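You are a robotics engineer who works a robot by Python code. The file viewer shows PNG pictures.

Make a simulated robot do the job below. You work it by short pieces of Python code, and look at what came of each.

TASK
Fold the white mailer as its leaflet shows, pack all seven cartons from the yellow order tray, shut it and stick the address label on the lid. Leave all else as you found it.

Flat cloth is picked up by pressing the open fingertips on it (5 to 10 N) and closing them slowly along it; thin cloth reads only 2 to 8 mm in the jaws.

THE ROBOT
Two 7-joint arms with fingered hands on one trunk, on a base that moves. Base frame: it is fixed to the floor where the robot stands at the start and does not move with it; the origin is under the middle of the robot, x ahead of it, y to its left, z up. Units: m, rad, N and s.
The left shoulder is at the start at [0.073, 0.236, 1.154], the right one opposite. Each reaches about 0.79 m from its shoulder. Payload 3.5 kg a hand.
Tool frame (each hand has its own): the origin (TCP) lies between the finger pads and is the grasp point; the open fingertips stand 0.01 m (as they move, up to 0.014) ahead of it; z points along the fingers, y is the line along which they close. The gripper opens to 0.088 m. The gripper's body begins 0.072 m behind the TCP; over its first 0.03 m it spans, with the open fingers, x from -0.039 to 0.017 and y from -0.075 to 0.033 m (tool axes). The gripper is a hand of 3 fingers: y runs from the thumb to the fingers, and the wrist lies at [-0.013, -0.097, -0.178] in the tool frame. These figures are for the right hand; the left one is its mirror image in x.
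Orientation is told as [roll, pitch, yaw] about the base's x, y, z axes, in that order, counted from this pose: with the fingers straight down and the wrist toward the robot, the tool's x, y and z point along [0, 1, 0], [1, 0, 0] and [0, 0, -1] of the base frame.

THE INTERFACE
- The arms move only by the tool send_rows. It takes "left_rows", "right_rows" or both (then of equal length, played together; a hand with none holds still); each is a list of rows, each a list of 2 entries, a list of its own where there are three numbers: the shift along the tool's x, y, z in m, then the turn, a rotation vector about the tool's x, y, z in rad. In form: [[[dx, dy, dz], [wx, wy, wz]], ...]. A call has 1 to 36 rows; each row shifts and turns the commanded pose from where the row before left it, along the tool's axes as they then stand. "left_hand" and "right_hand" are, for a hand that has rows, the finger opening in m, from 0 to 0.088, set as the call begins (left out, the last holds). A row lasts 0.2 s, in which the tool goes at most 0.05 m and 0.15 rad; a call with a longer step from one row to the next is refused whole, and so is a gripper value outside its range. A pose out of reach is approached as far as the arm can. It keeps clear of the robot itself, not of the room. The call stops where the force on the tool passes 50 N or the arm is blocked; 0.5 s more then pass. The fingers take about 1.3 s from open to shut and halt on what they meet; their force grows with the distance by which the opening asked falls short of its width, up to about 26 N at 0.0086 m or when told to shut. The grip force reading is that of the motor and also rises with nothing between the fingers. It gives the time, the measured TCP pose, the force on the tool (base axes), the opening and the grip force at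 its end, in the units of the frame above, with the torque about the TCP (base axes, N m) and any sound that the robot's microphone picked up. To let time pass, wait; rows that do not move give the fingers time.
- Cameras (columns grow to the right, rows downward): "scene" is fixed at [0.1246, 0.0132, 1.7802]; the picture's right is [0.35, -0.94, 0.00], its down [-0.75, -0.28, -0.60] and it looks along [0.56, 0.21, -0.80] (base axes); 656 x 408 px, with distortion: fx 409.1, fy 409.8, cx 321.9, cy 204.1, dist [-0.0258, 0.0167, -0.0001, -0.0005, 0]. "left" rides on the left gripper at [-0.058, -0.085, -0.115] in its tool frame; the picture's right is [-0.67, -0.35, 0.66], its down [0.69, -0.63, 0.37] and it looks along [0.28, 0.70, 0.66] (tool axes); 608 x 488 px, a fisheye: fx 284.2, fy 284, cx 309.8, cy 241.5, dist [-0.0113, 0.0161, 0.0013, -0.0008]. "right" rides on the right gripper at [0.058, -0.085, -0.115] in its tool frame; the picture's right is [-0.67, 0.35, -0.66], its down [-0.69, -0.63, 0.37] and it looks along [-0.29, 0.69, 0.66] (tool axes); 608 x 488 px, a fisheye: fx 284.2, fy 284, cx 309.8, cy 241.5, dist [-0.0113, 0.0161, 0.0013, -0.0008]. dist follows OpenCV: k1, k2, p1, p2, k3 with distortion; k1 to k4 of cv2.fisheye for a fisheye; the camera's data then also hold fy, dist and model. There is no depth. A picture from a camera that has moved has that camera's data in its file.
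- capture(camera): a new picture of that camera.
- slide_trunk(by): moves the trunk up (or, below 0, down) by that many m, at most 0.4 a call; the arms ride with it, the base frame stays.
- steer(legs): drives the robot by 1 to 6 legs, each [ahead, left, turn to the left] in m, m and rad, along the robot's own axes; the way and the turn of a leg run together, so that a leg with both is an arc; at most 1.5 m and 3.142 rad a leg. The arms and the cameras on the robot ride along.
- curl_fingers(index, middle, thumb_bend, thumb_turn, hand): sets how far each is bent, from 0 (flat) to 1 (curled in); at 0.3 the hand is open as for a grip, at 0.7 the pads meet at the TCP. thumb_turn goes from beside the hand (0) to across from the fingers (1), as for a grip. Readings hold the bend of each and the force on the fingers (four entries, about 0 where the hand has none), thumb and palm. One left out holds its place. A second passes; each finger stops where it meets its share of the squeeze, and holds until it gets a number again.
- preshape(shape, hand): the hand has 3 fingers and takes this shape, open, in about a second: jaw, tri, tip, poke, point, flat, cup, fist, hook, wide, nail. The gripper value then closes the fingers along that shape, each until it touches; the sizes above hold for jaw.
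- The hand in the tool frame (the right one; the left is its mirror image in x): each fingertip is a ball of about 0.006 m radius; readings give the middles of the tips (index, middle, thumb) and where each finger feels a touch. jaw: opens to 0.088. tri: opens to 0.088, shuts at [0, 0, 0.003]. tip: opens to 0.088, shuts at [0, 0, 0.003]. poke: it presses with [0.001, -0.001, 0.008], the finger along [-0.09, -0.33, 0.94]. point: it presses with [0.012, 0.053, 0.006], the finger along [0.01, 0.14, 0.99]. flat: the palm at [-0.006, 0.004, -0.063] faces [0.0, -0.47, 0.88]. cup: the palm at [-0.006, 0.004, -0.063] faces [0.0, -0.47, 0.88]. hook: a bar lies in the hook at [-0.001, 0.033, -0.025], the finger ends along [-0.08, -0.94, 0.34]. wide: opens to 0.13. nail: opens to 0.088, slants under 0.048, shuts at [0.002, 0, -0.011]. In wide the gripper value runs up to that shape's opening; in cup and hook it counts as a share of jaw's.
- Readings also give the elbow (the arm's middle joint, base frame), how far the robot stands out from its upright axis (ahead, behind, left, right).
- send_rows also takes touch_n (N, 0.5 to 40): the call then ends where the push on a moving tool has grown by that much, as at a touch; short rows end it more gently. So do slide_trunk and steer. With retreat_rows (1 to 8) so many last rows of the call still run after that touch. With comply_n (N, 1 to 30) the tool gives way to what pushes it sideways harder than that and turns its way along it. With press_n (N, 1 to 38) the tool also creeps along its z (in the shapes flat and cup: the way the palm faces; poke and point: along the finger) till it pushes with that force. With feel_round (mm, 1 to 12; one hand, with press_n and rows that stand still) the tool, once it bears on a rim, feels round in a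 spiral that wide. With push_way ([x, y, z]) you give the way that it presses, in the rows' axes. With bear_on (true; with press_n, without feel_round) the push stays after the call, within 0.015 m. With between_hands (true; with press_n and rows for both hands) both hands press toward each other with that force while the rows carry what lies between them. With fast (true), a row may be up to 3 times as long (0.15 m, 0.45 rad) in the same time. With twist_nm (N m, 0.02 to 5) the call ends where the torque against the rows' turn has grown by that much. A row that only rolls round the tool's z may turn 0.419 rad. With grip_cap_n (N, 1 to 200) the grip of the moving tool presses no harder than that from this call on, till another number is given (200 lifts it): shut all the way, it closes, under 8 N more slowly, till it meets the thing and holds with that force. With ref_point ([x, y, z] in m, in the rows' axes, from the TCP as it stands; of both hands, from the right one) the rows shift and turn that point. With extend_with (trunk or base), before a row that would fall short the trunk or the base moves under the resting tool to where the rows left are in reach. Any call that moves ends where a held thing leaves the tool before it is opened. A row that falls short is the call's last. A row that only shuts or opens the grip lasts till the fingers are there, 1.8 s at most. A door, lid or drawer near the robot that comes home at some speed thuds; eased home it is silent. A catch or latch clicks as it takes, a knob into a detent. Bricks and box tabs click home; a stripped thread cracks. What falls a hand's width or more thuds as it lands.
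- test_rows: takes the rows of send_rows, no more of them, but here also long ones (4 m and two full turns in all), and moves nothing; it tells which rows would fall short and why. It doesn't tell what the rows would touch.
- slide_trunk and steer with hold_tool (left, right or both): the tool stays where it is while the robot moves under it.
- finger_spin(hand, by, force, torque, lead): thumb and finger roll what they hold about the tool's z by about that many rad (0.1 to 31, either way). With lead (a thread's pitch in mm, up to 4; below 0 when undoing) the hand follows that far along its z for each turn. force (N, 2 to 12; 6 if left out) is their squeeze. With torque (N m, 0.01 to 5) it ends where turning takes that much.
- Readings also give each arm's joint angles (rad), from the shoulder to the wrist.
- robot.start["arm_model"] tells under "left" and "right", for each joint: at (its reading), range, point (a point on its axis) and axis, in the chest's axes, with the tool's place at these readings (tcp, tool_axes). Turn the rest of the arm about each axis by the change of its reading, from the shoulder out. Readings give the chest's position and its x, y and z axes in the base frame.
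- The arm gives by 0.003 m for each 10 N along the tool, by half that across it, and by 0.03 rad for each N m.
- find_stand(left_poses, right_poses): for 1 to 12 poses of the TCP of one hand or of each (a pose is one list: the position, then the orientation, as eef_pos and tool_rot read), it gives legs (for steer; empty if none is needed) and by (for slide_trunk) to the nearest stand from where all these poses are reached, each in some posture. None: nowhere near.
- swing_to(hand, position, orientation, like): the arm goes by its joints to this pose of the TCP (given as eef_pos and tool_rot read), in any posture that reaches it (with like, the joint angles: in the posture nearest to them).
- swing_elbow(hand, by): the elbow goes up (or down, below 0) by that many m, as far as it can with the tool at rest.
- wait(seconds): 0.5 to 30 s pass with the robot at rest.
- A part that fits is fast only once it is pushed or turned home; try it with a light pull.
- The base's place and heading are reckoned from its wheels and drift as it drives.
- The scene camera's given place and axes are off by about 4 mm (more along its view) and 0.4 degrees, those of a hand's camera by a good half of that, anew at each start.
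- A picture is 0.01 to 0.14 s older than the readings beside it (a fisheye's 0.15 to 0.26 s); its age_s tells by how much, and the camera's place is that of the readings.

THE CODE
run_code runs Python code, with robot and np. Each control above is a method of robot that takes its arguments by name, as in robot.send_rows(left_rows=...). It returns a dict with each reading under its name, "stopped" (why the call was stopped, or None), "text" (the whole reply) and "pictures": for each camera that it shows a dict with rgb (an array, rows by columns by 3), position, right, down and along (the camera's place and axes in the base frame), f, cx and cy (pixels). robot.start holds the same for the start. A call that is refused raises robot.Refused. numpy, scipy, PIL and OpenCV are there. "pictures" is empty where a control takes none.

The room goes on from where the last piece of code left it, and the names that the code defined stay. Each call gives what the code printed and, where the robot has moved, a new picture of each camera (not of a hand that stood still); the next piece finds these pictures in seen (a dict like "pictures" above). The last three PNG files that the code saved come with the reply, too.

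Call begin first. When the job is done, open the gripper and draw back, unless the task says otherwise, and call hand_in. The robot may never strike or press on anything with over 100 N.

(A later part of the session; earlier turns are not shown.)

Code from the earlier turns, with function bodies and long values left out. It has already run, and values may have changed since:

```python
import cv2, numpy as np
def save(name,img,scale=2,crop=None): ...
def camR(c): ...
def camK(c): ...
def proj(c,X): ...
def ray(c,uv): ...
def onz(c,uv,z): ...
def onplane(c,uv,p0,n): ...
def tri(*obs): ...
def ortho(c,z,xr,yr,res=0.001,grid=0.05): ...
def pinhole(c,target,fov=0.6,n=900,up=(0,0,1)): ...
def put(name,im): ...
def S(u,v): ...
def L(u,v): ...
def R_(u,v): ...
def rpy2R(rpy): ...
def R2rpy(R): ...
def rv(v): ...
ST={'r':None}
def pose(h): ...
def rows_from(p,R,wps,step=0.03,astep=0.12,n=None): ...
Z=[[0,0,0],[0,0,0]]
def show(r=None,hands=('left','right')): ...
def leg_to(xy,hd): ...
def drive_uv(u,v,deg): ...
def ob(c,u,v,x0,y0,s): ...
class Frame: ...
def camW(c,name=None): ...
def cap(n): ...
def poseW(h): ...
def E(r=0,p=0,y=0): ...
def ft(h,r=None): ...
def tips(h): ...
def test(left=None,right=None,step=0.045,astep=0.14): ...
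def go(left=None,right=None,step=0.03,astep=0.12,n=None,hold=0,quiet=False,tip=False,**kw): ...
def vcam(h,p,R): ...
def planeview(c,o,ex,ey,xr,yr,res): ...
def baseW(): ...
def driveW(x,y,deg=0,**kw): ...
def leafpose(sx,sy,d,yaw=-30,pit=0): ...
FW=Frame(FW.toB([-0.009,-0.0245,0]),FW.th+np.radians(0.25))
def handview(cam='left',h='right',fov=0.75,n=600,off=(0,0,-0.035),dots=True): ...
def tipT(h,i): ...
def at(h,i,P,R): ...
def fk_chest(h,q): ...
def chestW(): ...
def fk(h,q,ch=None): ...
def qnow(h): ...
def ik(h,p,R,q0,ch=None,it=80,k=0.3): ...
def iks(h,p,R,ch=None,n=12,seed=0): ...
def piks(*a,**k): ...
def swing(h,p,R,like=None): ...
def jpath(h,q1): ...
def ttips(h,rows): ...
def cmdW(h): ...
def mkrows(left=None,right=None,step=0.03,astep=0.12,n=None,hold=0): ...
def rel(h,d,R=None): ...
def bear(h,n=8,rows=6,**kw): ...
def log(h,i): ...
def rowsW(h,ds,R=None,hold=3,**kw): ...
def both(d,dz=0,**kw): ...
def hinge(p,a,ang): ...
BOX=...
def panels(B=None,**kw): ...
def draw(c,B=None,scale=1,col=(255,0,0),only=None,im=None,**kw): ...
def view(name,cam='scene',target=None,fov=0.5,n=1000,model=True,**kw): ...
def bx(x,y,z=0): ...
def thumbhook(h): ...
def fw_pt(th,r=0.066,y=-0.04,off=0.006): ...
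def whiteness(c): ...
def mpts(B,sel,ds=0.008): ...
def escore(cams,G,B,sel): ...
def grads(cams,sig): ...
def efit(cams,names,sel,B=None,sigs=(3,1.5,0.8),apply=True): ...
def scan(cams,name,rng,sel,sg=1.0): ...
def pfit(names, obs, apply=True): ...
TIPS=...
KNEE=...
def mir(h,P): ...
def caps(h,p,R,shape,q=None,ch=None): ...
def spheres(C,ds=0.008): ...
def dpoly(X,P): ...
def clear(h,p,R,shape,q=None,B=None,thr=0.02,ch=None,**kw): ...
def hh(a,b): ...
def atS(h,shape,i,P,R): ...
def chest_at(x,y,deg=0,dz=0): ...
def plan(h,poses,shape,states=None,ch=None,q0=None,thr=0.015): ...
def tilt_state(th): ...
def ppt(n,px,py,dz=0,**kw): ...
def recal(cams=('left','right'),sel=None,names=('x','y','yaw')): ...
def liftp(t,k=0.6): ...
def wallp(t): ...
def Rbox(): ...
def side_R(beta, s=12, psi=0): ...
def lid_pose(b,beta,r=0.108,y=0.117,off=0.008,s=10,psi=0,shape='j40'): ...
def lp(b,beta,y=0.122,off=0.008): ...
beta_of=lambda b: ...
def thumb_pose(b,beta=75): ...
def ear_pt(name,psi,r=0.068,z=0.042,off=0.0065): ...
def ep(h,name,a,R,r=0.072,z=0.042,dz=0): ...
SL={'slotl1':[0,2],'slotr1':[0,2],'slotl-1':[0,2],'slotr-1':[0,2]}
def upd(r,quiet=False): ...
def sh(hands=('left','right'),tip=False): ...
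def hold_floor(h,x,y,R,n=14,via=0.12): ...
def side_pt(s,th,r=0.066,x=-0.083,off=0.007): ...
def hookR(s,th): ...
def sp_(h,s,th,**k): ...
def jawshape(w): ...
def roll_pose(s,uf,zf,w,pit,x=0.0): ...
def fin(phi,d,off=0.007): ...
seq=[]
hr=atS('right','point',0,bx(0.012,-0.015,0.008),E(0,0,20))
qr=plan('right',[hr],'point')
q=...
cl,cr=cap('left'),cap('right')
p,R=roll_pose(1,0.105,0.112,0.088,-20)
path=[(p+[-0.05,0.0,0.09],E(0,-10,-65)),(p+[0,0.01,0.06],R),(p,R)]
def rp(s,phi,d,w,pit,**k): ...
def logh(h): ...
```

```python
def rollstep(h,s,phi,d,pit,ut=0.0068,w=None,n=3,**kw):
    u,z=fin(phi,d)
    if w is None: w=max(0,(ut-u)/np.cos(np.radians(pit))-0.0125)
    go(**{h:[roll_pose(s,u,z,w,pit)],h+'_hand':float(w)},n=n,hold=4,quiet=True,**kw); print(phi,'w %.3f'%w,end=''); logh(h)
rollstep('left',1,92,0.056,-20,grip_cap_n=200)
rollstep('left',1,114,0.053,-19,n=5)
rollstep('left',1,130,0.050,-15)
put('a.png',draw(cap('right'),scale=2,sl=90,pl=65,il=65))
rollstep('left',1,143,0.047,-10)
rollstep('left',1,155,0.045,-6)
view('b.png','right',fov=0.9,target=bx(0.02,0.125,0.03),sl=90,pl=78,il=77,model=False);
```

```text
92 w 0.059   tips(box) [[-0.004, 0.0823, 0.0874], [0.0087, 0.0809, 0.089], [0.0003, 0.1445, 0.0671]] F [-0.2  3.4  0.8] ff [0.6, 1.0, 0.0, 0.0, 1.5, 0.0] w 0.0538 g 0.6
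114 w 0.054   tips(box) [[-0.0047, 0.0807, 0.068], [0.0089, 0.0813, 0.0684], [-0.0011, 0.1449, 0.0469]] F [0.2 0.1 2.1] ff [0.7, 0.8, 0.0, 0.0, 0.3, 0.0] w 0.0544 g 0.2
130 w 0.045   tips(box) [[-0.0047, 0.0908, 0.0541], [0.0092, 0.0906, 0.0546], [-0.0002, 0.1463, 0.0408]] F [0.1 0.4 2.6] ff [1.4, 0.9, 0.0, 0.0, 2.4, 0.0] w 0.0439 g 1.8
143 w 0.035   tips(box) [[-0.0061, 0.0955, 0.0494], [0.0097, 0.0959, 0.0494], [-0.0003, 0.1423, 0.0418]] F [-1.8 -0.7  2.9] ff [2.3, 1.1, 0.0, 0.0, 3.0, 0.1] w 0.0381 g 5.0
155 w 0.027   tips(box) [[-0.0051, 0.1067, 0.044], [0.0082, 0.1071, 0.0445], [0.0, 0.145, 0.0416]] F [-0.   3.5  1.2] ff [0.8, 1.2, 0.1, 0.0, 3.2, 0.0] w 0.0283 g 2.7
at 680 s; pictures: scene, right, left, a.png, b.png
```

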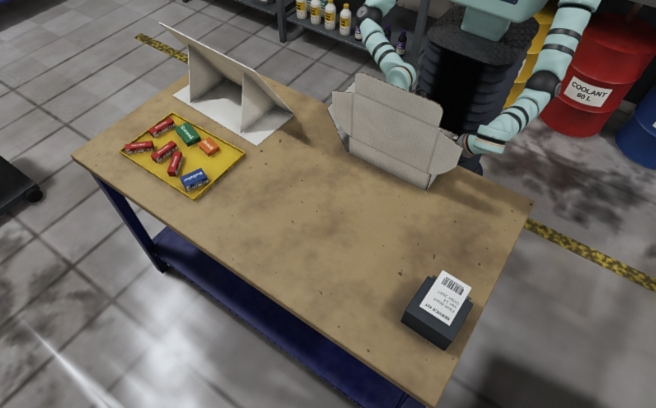

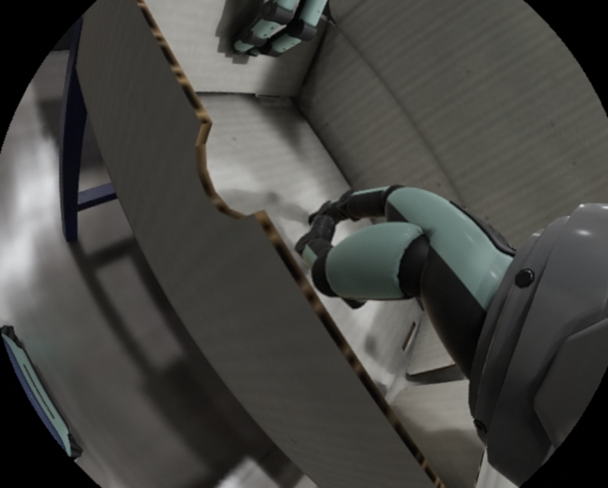

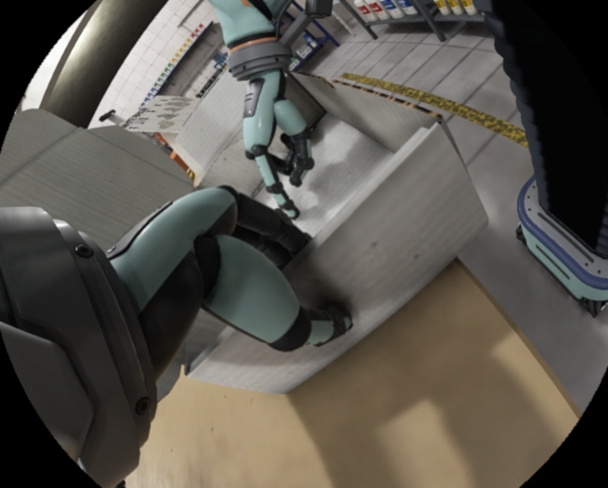

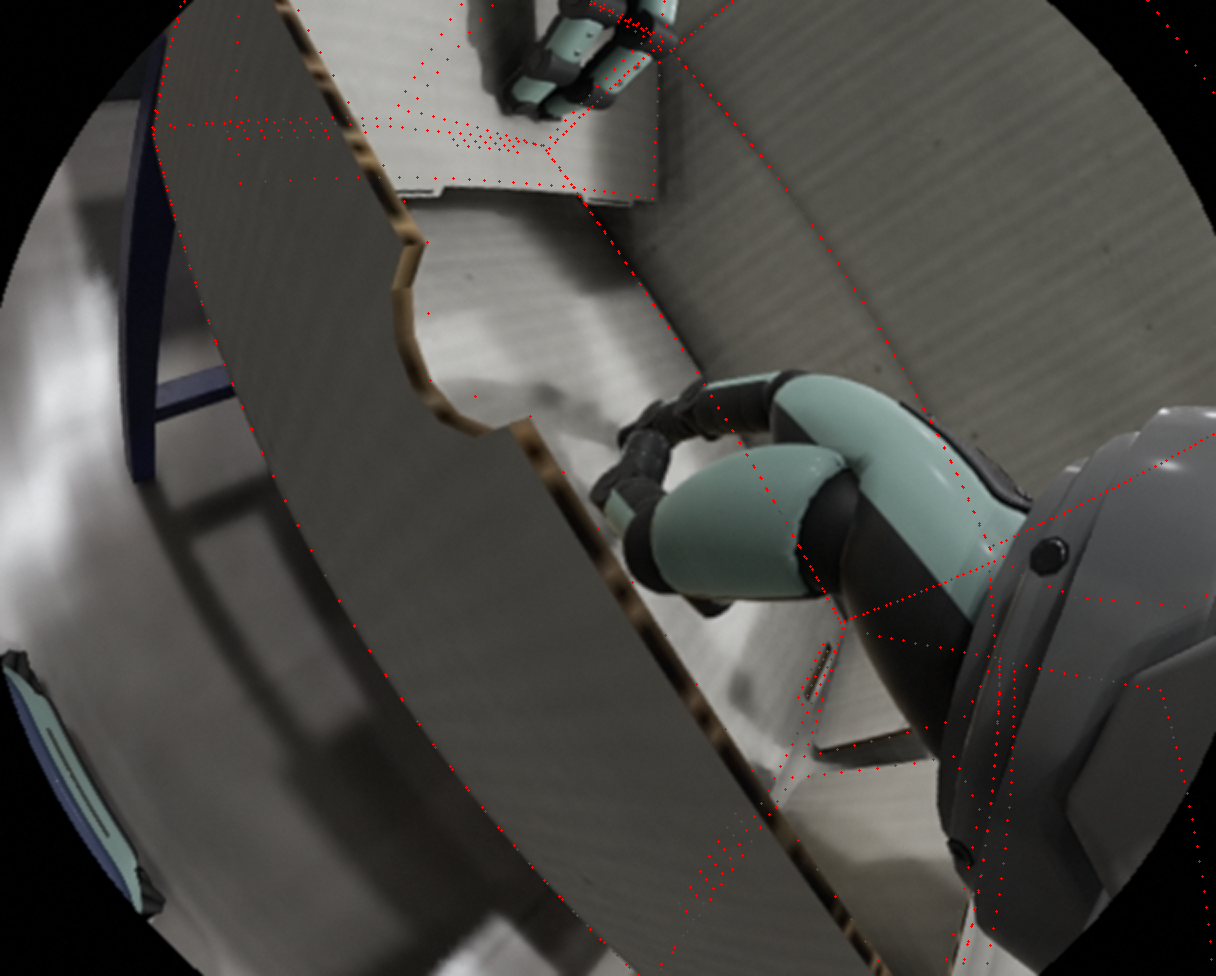

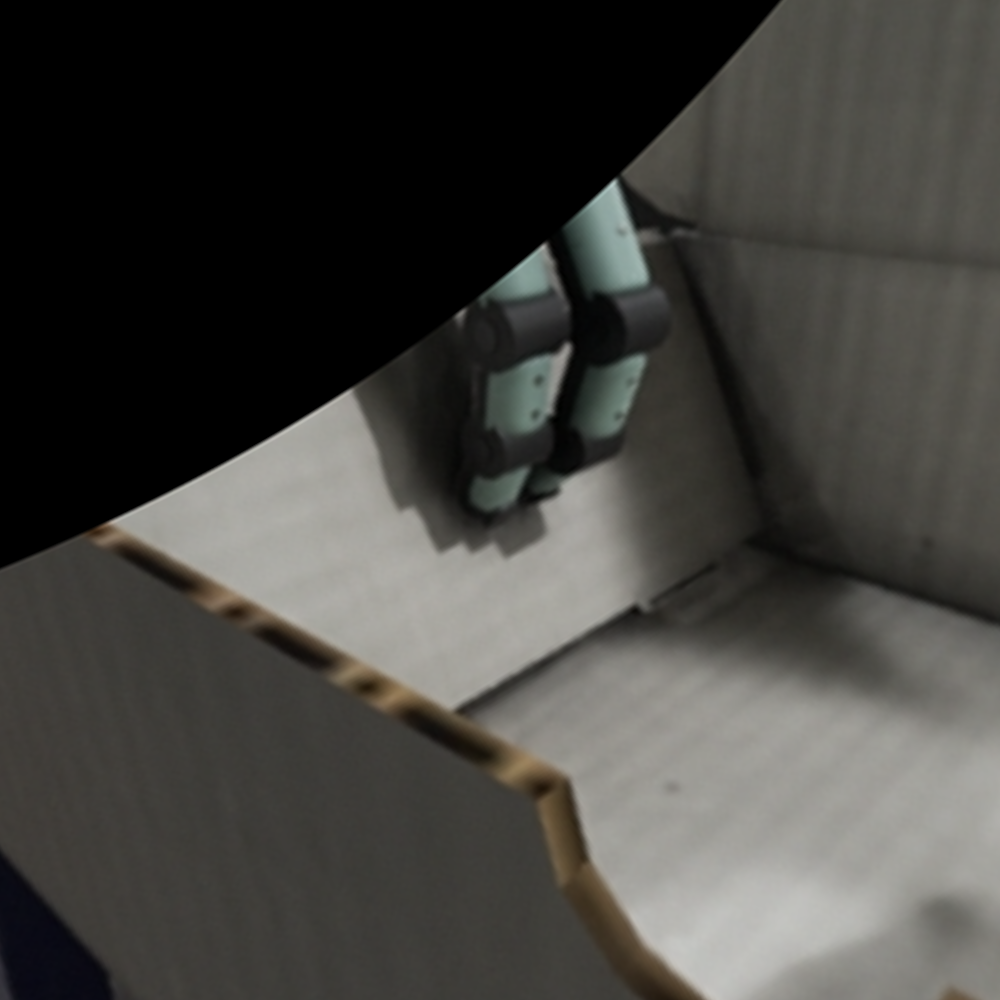

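```python
rollstep('left',1,165,0.044,-3)
rollstep('left',1,173,0.043,0)
view('a.png','right',fov=0.9,target=bx(0.02,0.125,0.03),model=False);
rollstep('left',1,180,0.043,0,w=0.004)
view('b.png','right',fov=0.9,target=bx(0.02,0.125,0.03),model=False);
print(ST['r']['text'])
```

```text
165 w 0.019   tips(box) [[-0.0046, 0.1129, 0.0406], [0.0088, 0.1123, 0.0424], [-0.0007, 0.1433, 0.0398]] F [0.7 0.4 5.8] ff [3.2, 2.9, 0.0, 0.1, 4.8, 0.1] w 0.022 g 6.9
173 w 0.013   tips(box) [[-0.0049, 0.114, 0.0395], [0.0092, 0.1129, 0.0418], [0.0005, 0.1425, 0.0406]] F [-0.4 -2.1  7.6] ff [10.6, 9.6, 0.0, 0.1, 15.8, 0.0] w 0.019 g 18.4
180 w 0.004   tips(box) [[-0.0047, 0.1153, 0.0408], [0.0087, 0.1146, 0.0417], [0.0001, 0.1443, 0.0405]] F [-0.8 -1.7  9.5] ff [14.4, 12.2, 0.1, 0.0, 22.8, 0.1] w 0.0188 g 26.1
time_s: 685.7
left_eef_pos: [1.055, -0.0168, 0.8629]
left_tool_rot: [-0.002, -0.009, 1.323]
left_ft_force: [1.0, 1.3, 9.4]
left_mean force: [1.22, 1.42, 9.51]
left_torque: [0.26, 0.02, -0.12]
left_gripper_width: 0.0188
left_grasp_force: 26.1
left_shape: jaw
left_bend: [0.63, 0.62, 0.62, 1.0]
left_finger forces: [14.4, 12.2, 0.1, 0.0, 22.8, 0.1]
left_fingertips: [[-0.0042, 0.0156, 0.0022], [0.0092, 0.0163, 0.0013], [0.0005, -0.0134, 0.0023]]
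left_touch: [[-0.0049, 0.0119, 0.0031], [0.0116, 0.0136, 0.0061], [0.0001, -0.0095, 0.0025]]
left_joint angles: [0.709, 0.236, -0.141, 1.051, 1.545, -1.824, -0.757]
left_elbow: [1.2788, -0.2344, 1.0412]
right_eef_pos: [1.1267, 0.1447, 0.8243]
right_tool_rot: [0.007, -0.035, -3.034]
right_ft_force: [-1.6, -0.6, 16.7]
right_mean force: [-2.06, -0.56, 15.72]
right_still pressing with: 16
right_torque: [-0.27, 0.84, -0.04]
right_gripper_width: 0.0
right_grasp_force: 0.0
right_shape: point
right_bend: [0.29, 1.0, 0.98, 0.87]
right_finger forces: [15.7, 0.0, 0.0, 0.0, 0.1, 0.0]
right_fingertips: [[0.0111, 0.0536, -0.0005], [-0.0086, -0.0062, -0.0483], [0.0147, 0.0258, -0.0218]]
right_touch: [[0.0128, 0.0566, 0.0038], -, -]
right_joint angles: [0.695, 0.445, -1.002, 1.499, 0.63, -1.131, 1.101]
right_elbow: [1.4521, 0.3422, 1.0429]
left joints allow a turn about the tool's z of: [0.524, -1.745]
trunk travel left (down, up): [-0.329, 0.125]
robot x, y, heading: [1.5829, -0.0306, 2.871]
stands out: [0.585, 0.256, 0.342, 0.396]
chest position: [1.6049, -0.0341, 1.2539]
chest axes: [[-0.9624, 0.2684, -0.043], [-0.2686, -0.9632, 0.0002], [-0.0413, 0.0117, 0.9991]]
at 686 s; pictures: scene, left, a.png, b.png
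```

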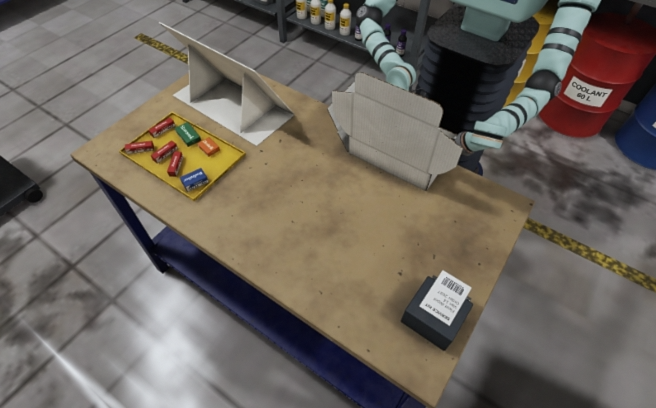

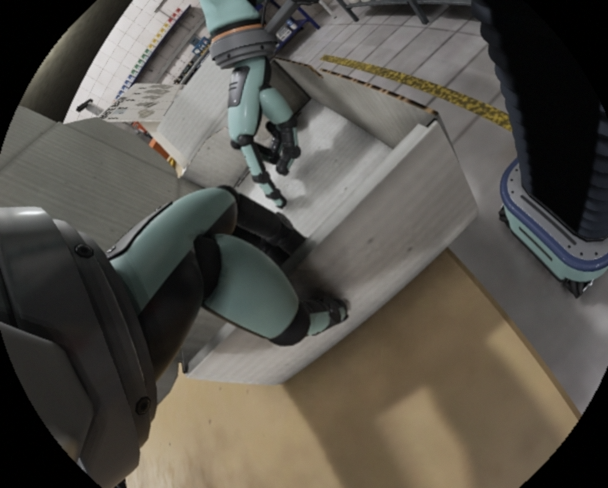

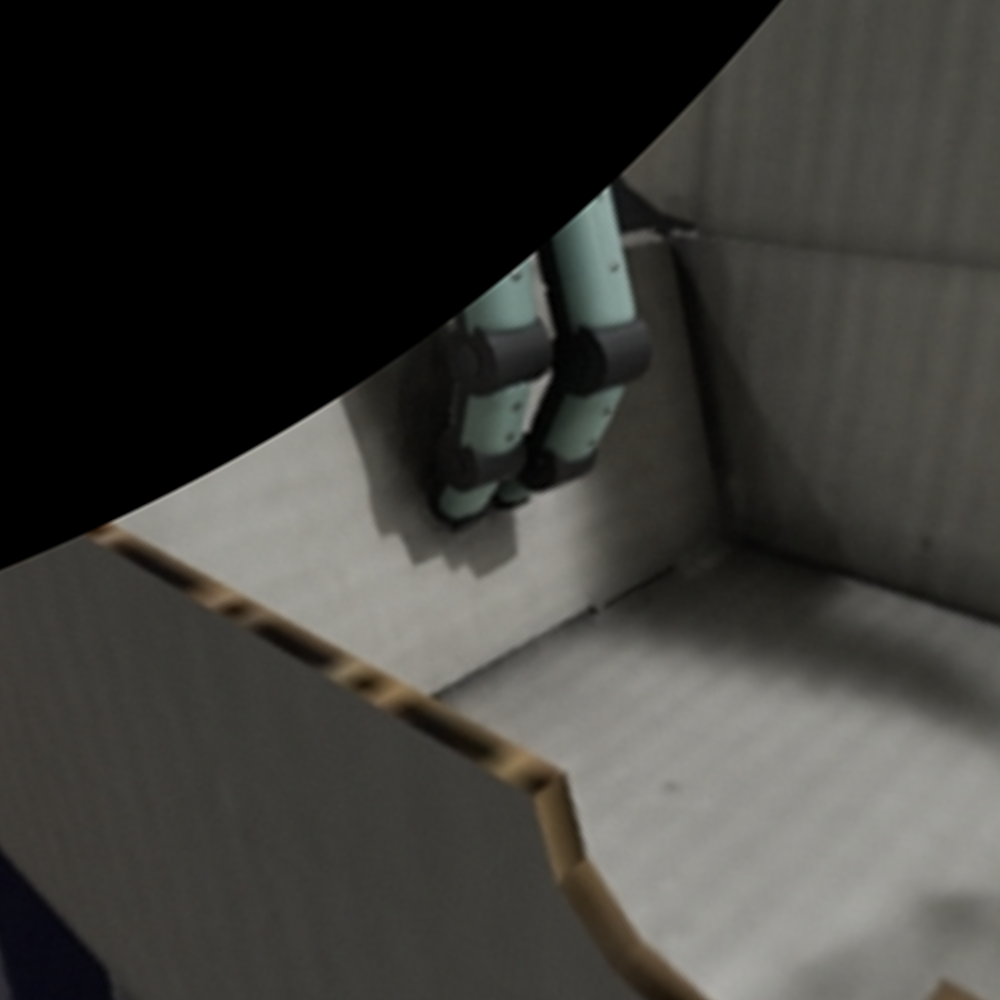

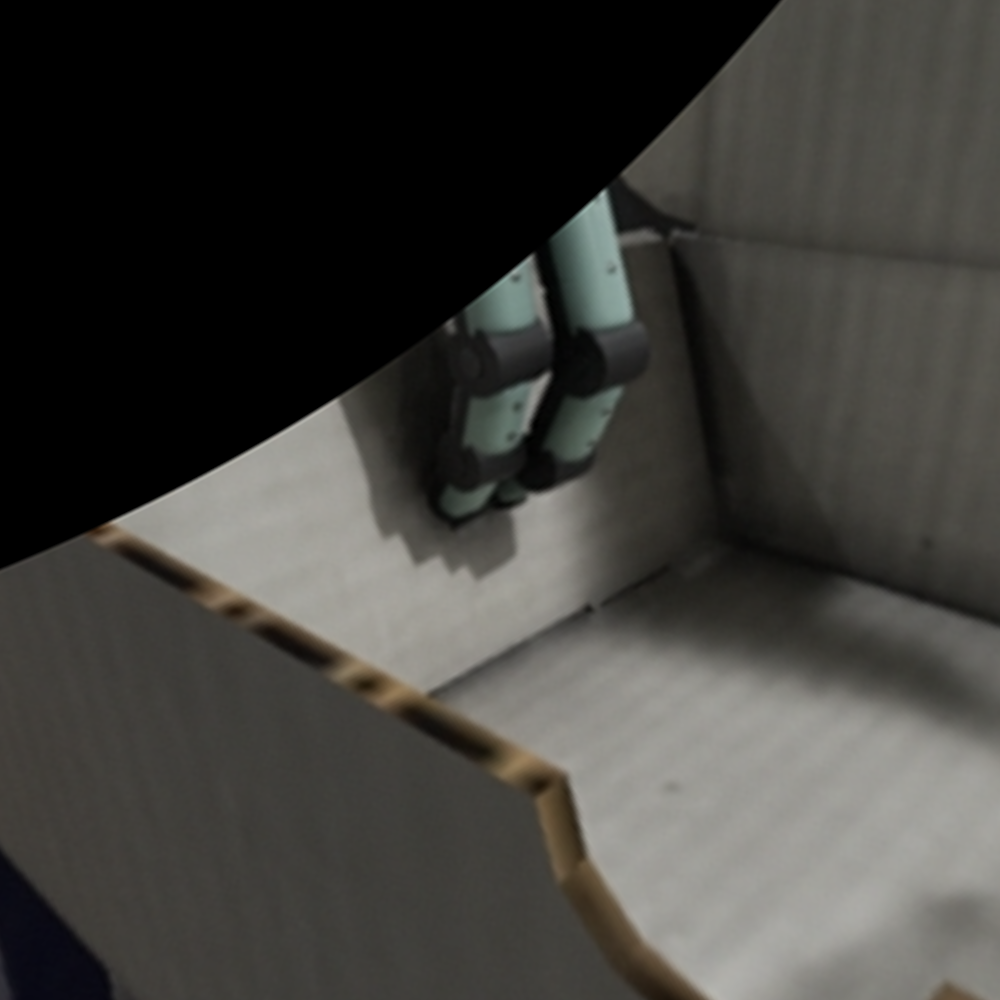

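```python
view('a.png','left',fov=0.5,target=bx(-0.08,0.135,0.07),model=False);
for i in range(5):
    rowsW('left',[[0,0.0003,0.0008]]*2,hold=4,left_hand=0.0); logh('left')
    if ft('left')[2]<-5: break
view('b.png','right',fov=0.9,target=bx(0.02,0.125,0.03),model=False);
view('c.png','left',fov=0.5,target=bx(-0.08,0.135,0.07),model=False);
```

```text
tips(box) [[-0.0045, 0.1157, 0.0409], [0.0089, 0.1149, 0.0419], [0.0004, 0.1446, 0.0406]] F [-2.3 -3.8  8. ] ff [16.0, 11.8, 0.0, 0.1, 21.3, 0.0] w 0.0187 g 26.2
   tips(box) [[-0.0046, 0.1157, 0.0416], [0.0088, 0.115, 0.0425], [0.0002, 0.1447, 0.0413]] F [-2.2 -5.   2.6] ff [15.6, 10.2, 0.1, 0.0, 20.2, 0.0] w 0.0186 g 25.8
   tips(box) [[-0.0045, 0.116, 0.0419], [0.0088, 0.1152, 0.0428], [-0.0008, 0.1435, 0.0422]] F [-0.9 -5.3  0.3] ff [15.1, 11.0, 0.0, 0.0, 20.2, 0.0] w 0.0186 g 26.1
   tips(box) [[-0.0046, 0.1162, 0.0421], [0.0088, 0.1154, 0.043], [-0.0009, 0.1437, 0.0424]] F [-0.3 -5.4  0.1] ff [14.7, 10.7, 0.0, 0.0, 19.9, 0.1] w 0.0183 g 26.2
   tips(box) [[-0.0046, 0.1175, 0.0427], [0.009, 0.116, 0.044], [0.0008, 0.1437, 0.0439]] F [-0.4 -6.2 -0.3] ff [13.1, 11.1, 0.1, 0.0, 18.6, 0.0] w 0.0179 g 25.9
at 693 s; pictures: scene, right, a.png, b.png, c.png
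```

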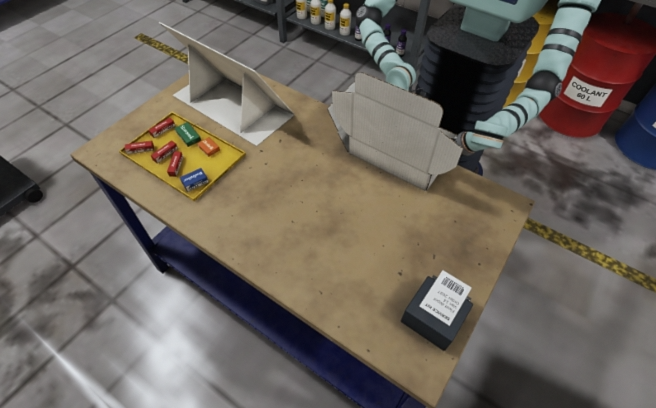

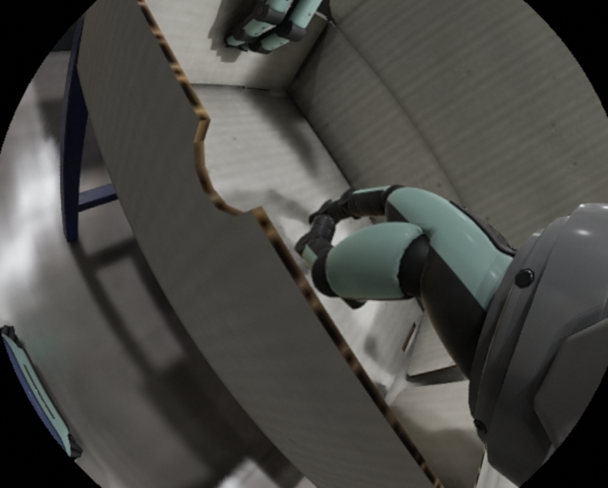

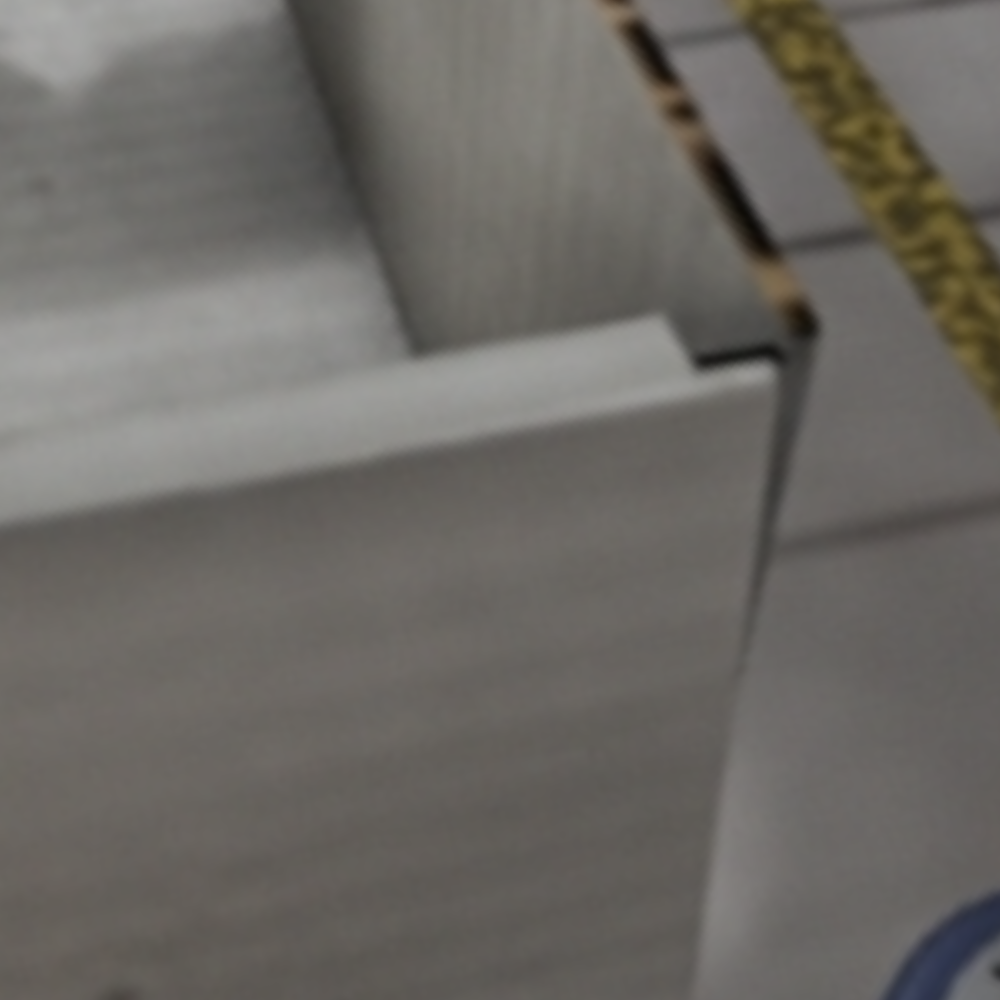

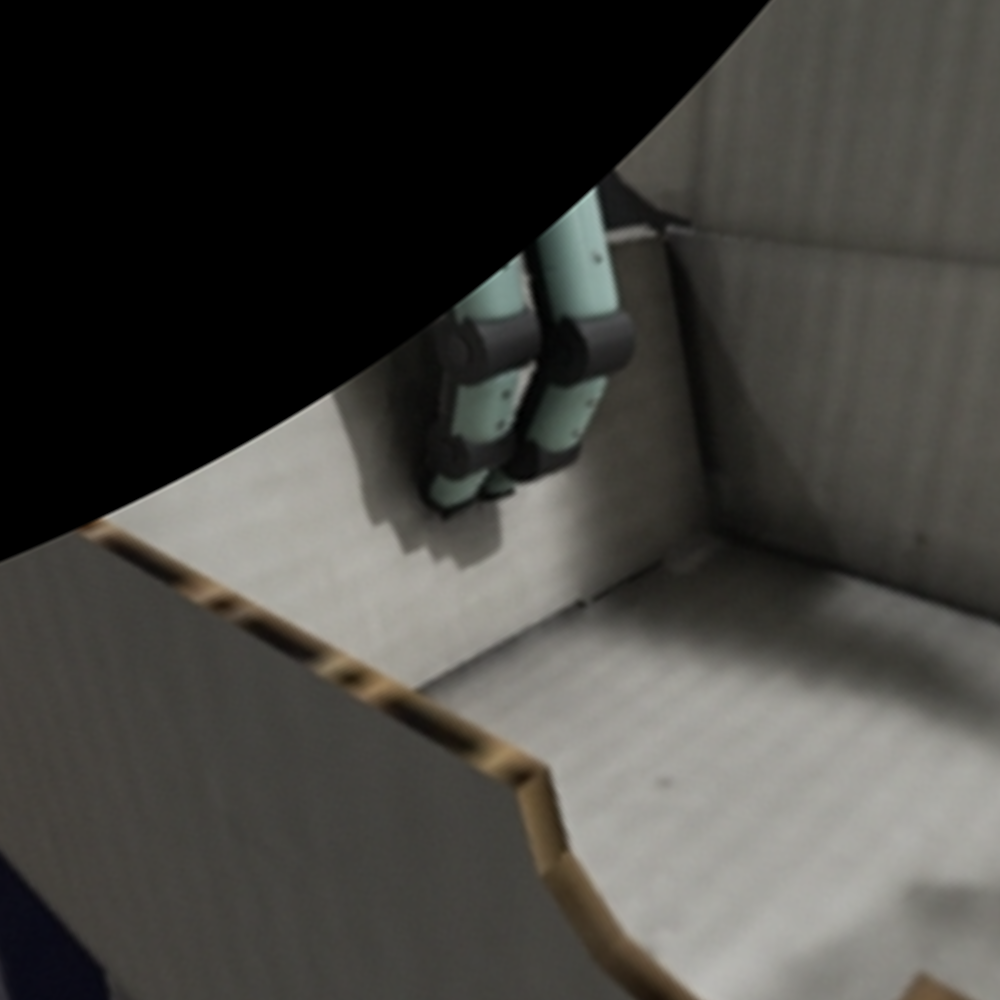

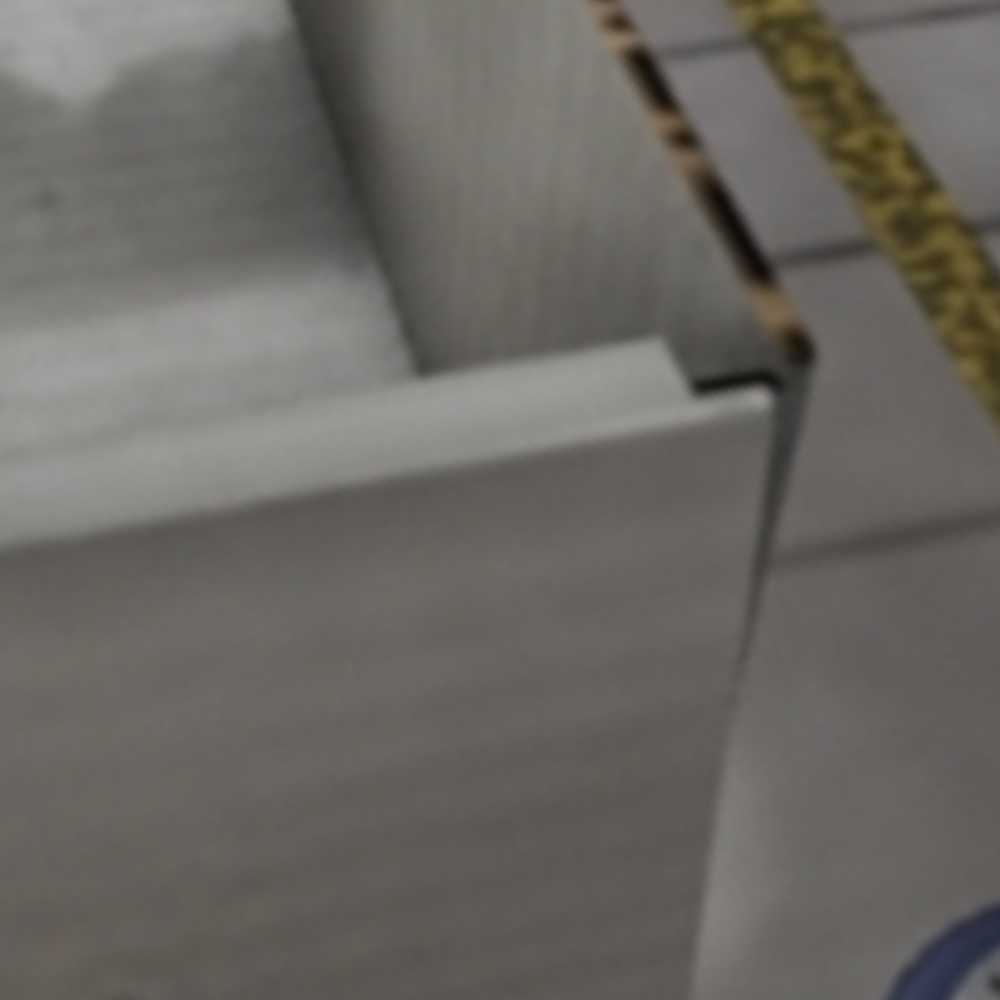

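```python
def tcp_pose(s,u,z,x=0.0,pit=0): return bx(x,s*(0.138+u),z),Rbox()@E(0,pit,-90*s)
go(left=[tcp_pose(1,-0.0115,0.045)],left_hand=0.027,n=3,hold=4,quiet=True); logh('left')
go(left=[tcp_pose(1,-0.0135,0.034)],left_hand=0.031,n=4,hold=3,quiet=True); logh('left')
go(left=[tcp_pose(1,-0.0135,0.0235)],step=0.002,touch_n=6,quiet=True); logh('left')
go(left=[rel('left',[0,0.003,0])],left_hand=0.018,n=3,hold=4,quiet=True); logh('left')
go(left=[rel('left',[0,0.002,0])],left_hand=0.0,n=3,hold=6,quiet=True); logh('left')
view('b.png','right',fov=0.9,target=bx(0.02,0.125,0.03),model=False);
```

```text
tips(box) [[-0.0051, 0.1087, 0.0424], [0.0099, 0.1072, 0.0433], [0.0007, 0.1438, 0.0431]] F [0.3 1.4 0.3] ff [1.0, 0.2, 0.0, 0.0, 2.8, 0.0] w 0.0268 g 2.1
   tips(box) [[-0.005, 0.1029, 0.0306], [0.009, 0.1036, 0.0308], [0.0001, 0.1464, 0.0316]] F [-0.1 -0.3  1.6] ff [0.6, 0.5, 0.0, 0.1, 0.7, 0.0] w 0.0325 g 0.0
   tips(box) [[-0.0045, 0.1046, 0.0217], [0.0095, 0.1052, 0.0219], [0.0006, 0.1468, 0.023]] F [-0.4  0.7  1.4] ff [0.8, 0.5, 0.0, 0.1, 1.2, 0.0] w 0.0307 g 0.0
   tips(box) [[-0.0049, 0.1133, 0.0198], [0.0097, 0.1141, 0.0194], [0.0002, 0.1446, 0.0192]] F [0.  3.8 0.1] ff [4.3, 1.9, 0.1, 0.0, 9.7, 0.1] w 0.0227 g 13.6
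   tips(box) [[-0.0039, 0.1195, 0.0193], [0.0087, 0.1192, 0.0192], [0.0003, 0.1438, 0.0202]] F [-1.1  3.9  0.2] ff [10.9, 5.0, 0.0, 0.0, 20.6, 0.0] w 0.0187 g 26.0
at 702 s; pictures: scene, right, left, b.png
```

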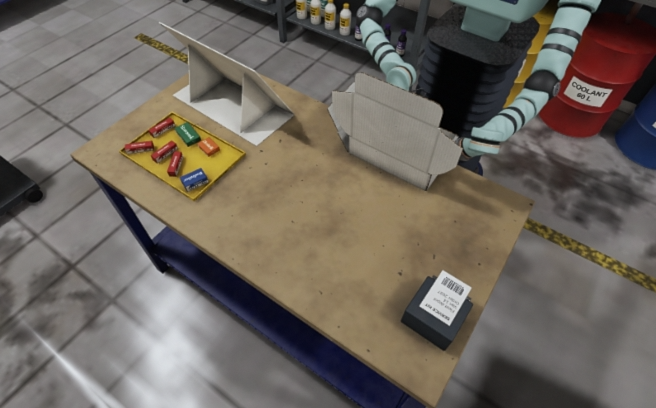

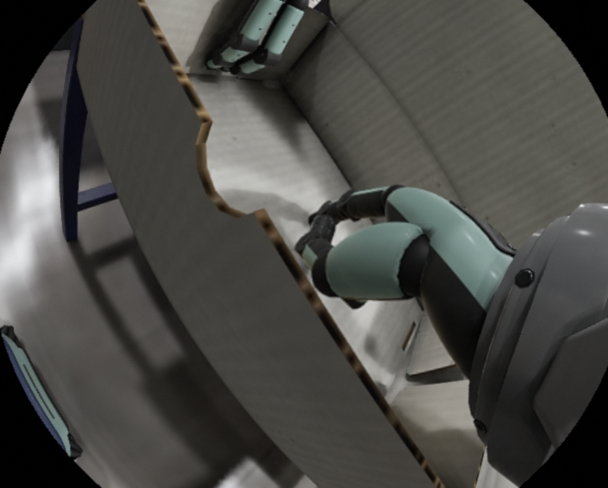

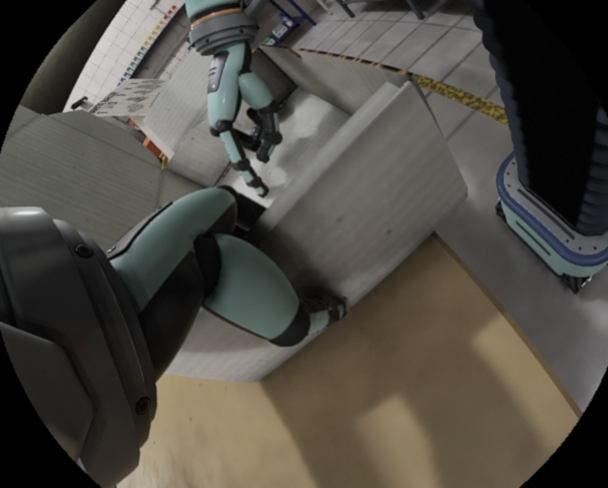

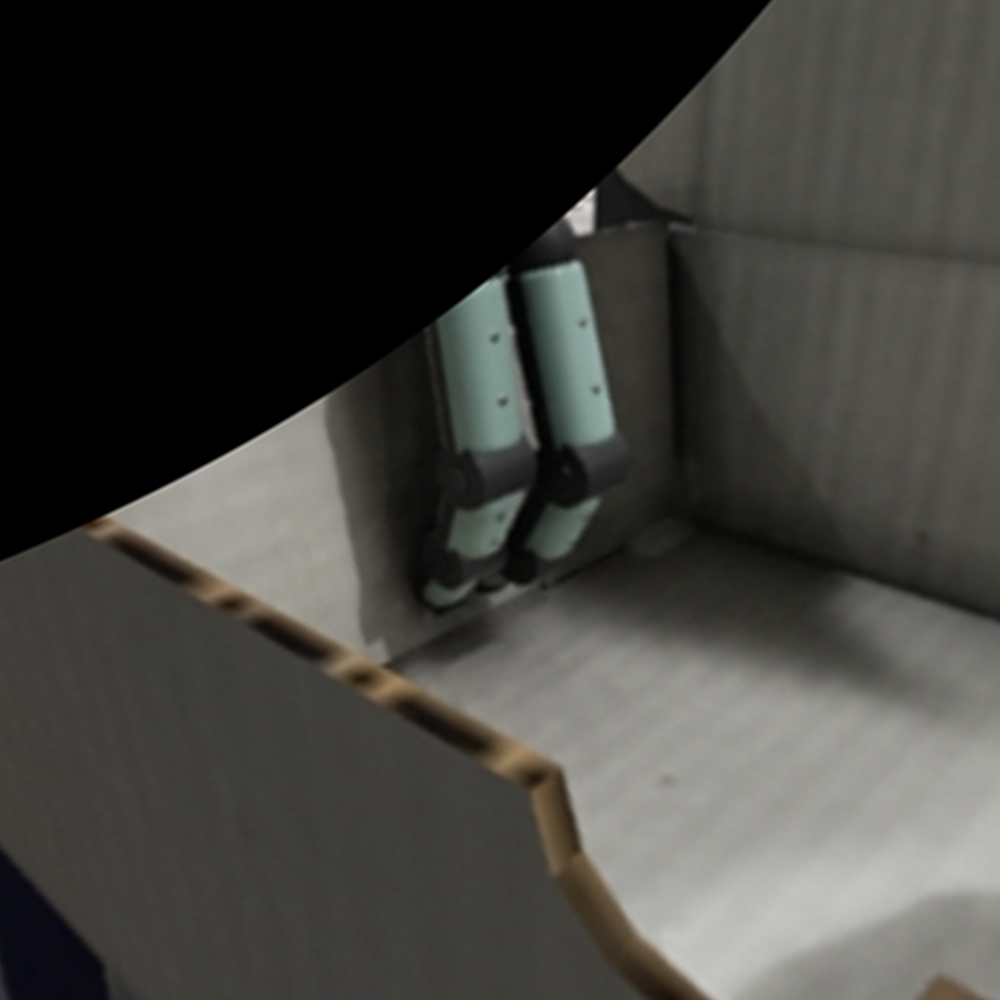

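```python
for i in range(4):
    rowsW('left',[[0,0.0005,0]]*2,hold=6,left_hand=0.0); logh('left')
    if ft('left')[1]<-6: break
view('b.png','right',fov=0.9,target=bx(0.02,0.125,0.03),model=False); print(ST['r']['left_fingertips'],ST['r']['left_touch'])
```

```text
tips(box) [[-0.0055, 0.1222, 0.0194], [0.0092, 0.1211, 0.0206], [-0.0004, 0.143, 0.0209]] F [-1.   5.5  0.2] ff [10.1, 3.7, 0.1, 0.0, 20.0, 0.0] w 0.0169 g 26.4
   tips(box) [[-0.0047, 0.1249, 0.0194], [0.0094, 0.1262, 0.0196], [0.0003, 0.1414, 0.0204]] F [-0.1  5.8 -0.1] ff [10.6, 4.7, 0.0, 0.0, 21.6, 0.0] w 0.0103 g 26.1
   tips(box) [[-0.0028, 0.1254, 0.0194], [0.0085, 0.1249, 0.0196], [-0.0002, 0.1414, 0.0203]] F [-2.2  5.2  0.2] ff [11.5, 5.2, 0.1, 0.0, 21.9, 0.0] w 0.0105 g 26.0
   tips(box) [[-0.0028, 0.1259, 0.0193], [0.0085, 0.1253, 0.0195], [-0.0002, 0.1418, 0.0202]] F [-2.2  3.3  0. ] ff [12.1, 6.4, 0.0, 0.0, 21.7, 0.1] w 0.0105 g 26.2
[[-0.0028, 0.0089, 0.002], [0.0085, 0.0094, 0.0018], [-0.0002, -0.0071, 0.0011]] [[-0.0025, 0.0059, 0.002], [0.0078, 0.0063, 0.0029], [0.0006, -0.0048, 0.0]]
at 710 s; pictures: scene, left, b.png
```

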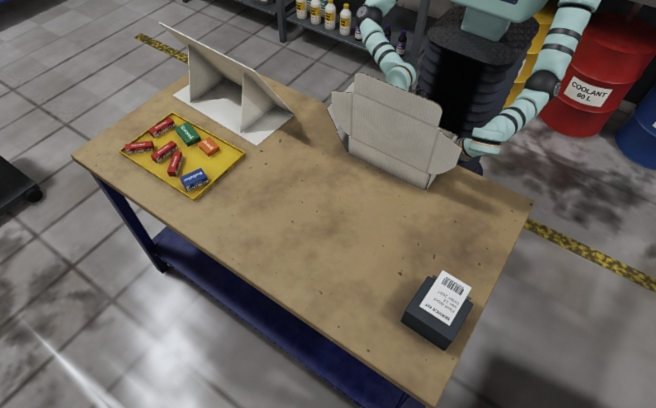

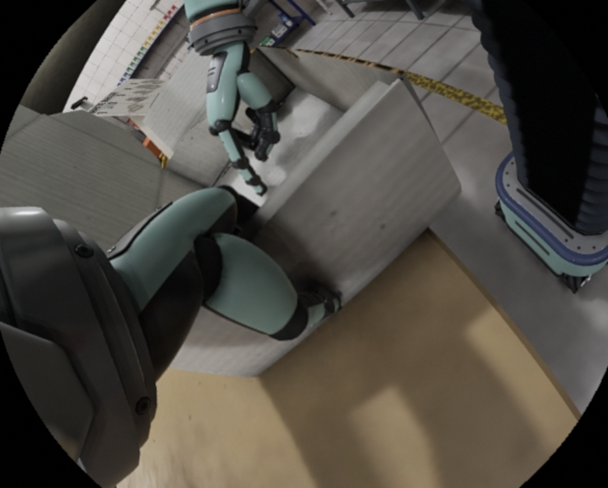

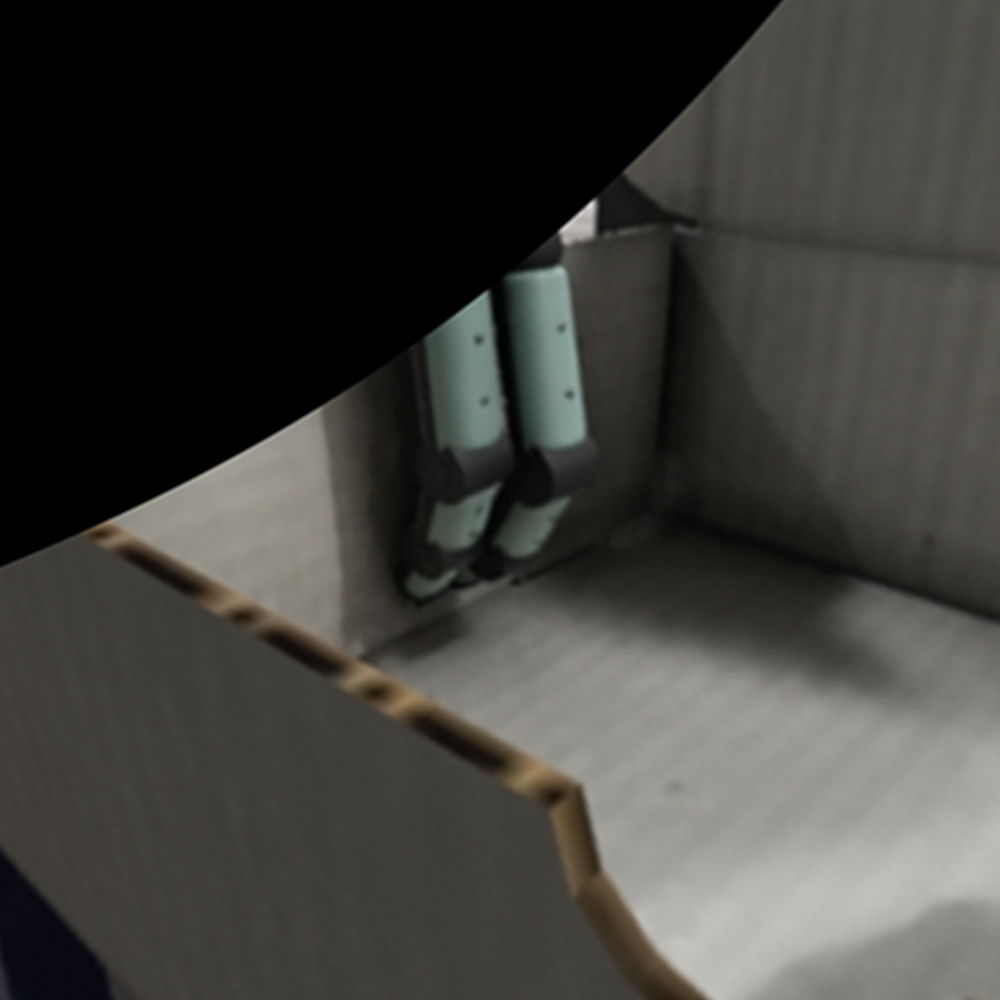

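```python
LOG=[]
KNOWN=('eef_pos','tool_rot','ft_force','mean force','torque','gripper_width','grasp_force','shape','bend','finger forces','fingertips','touch','joint angles','elbow','still pressing with')
def upd(r,quiet=False):
    ST['r']=r; LOG.append(r['text'])
    if r.get('stopped') : print('STOPPED:',r['stopped'])
    for l in r['text'].split('\n'):
        k=l.split(':')[0]
        if not (k.split('_',1)[-1] in KNOWN or k.startswith(('time_s','trunk travel','robot x','stands out','chest ')) or 'joints allow' in k) and l!=r.get('stopped'): print('  !!',l)
    return r
for w in (0.012,0.018,0.03):
    upd(robot.send_rows(left_rows=[Z]*6,left_hand=w)); logh('left')
view('b.png','right',fov=0.9,target=bx(0.02,0.125,0.03),model=False);
```

```text
!! heard: click, click
   tips(box) [[-0.0056, 0.1242, 0.0193], [0.008, 0.124, 0.0204], [-0.001, 0.1437, 0.0201]] F [-0.6  1.8 -0.1] ff [0.7, 0.1, 0.1, 0.0, 2.1, 0.0] w 0.0109 g 2.1
   tips(box) [[-0.0052, 0.1182, 0.0179], [0.0086, 0.1184, 0.019], [0.0006, 0.1487, 0.02]] F [-0.   0.1  0. ] ff [0.0, 0.0, 0.0, 0.0, 0.1, 0.0] w 0.0177 g 0.0
   tips(box) [[-0.0056, 0.1135, 0.017], [0.0078, 0.1132, 0.0178], [-0.0009, 0.1547, 0.0204]] F [ 0.  -0.2 -0.3] ff [0.0, 0.0, 0.0, 0.1, 0.0, 0.0] w 0.0283 g 0.0
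at 716 s; pictures: scene, left, b.png
```

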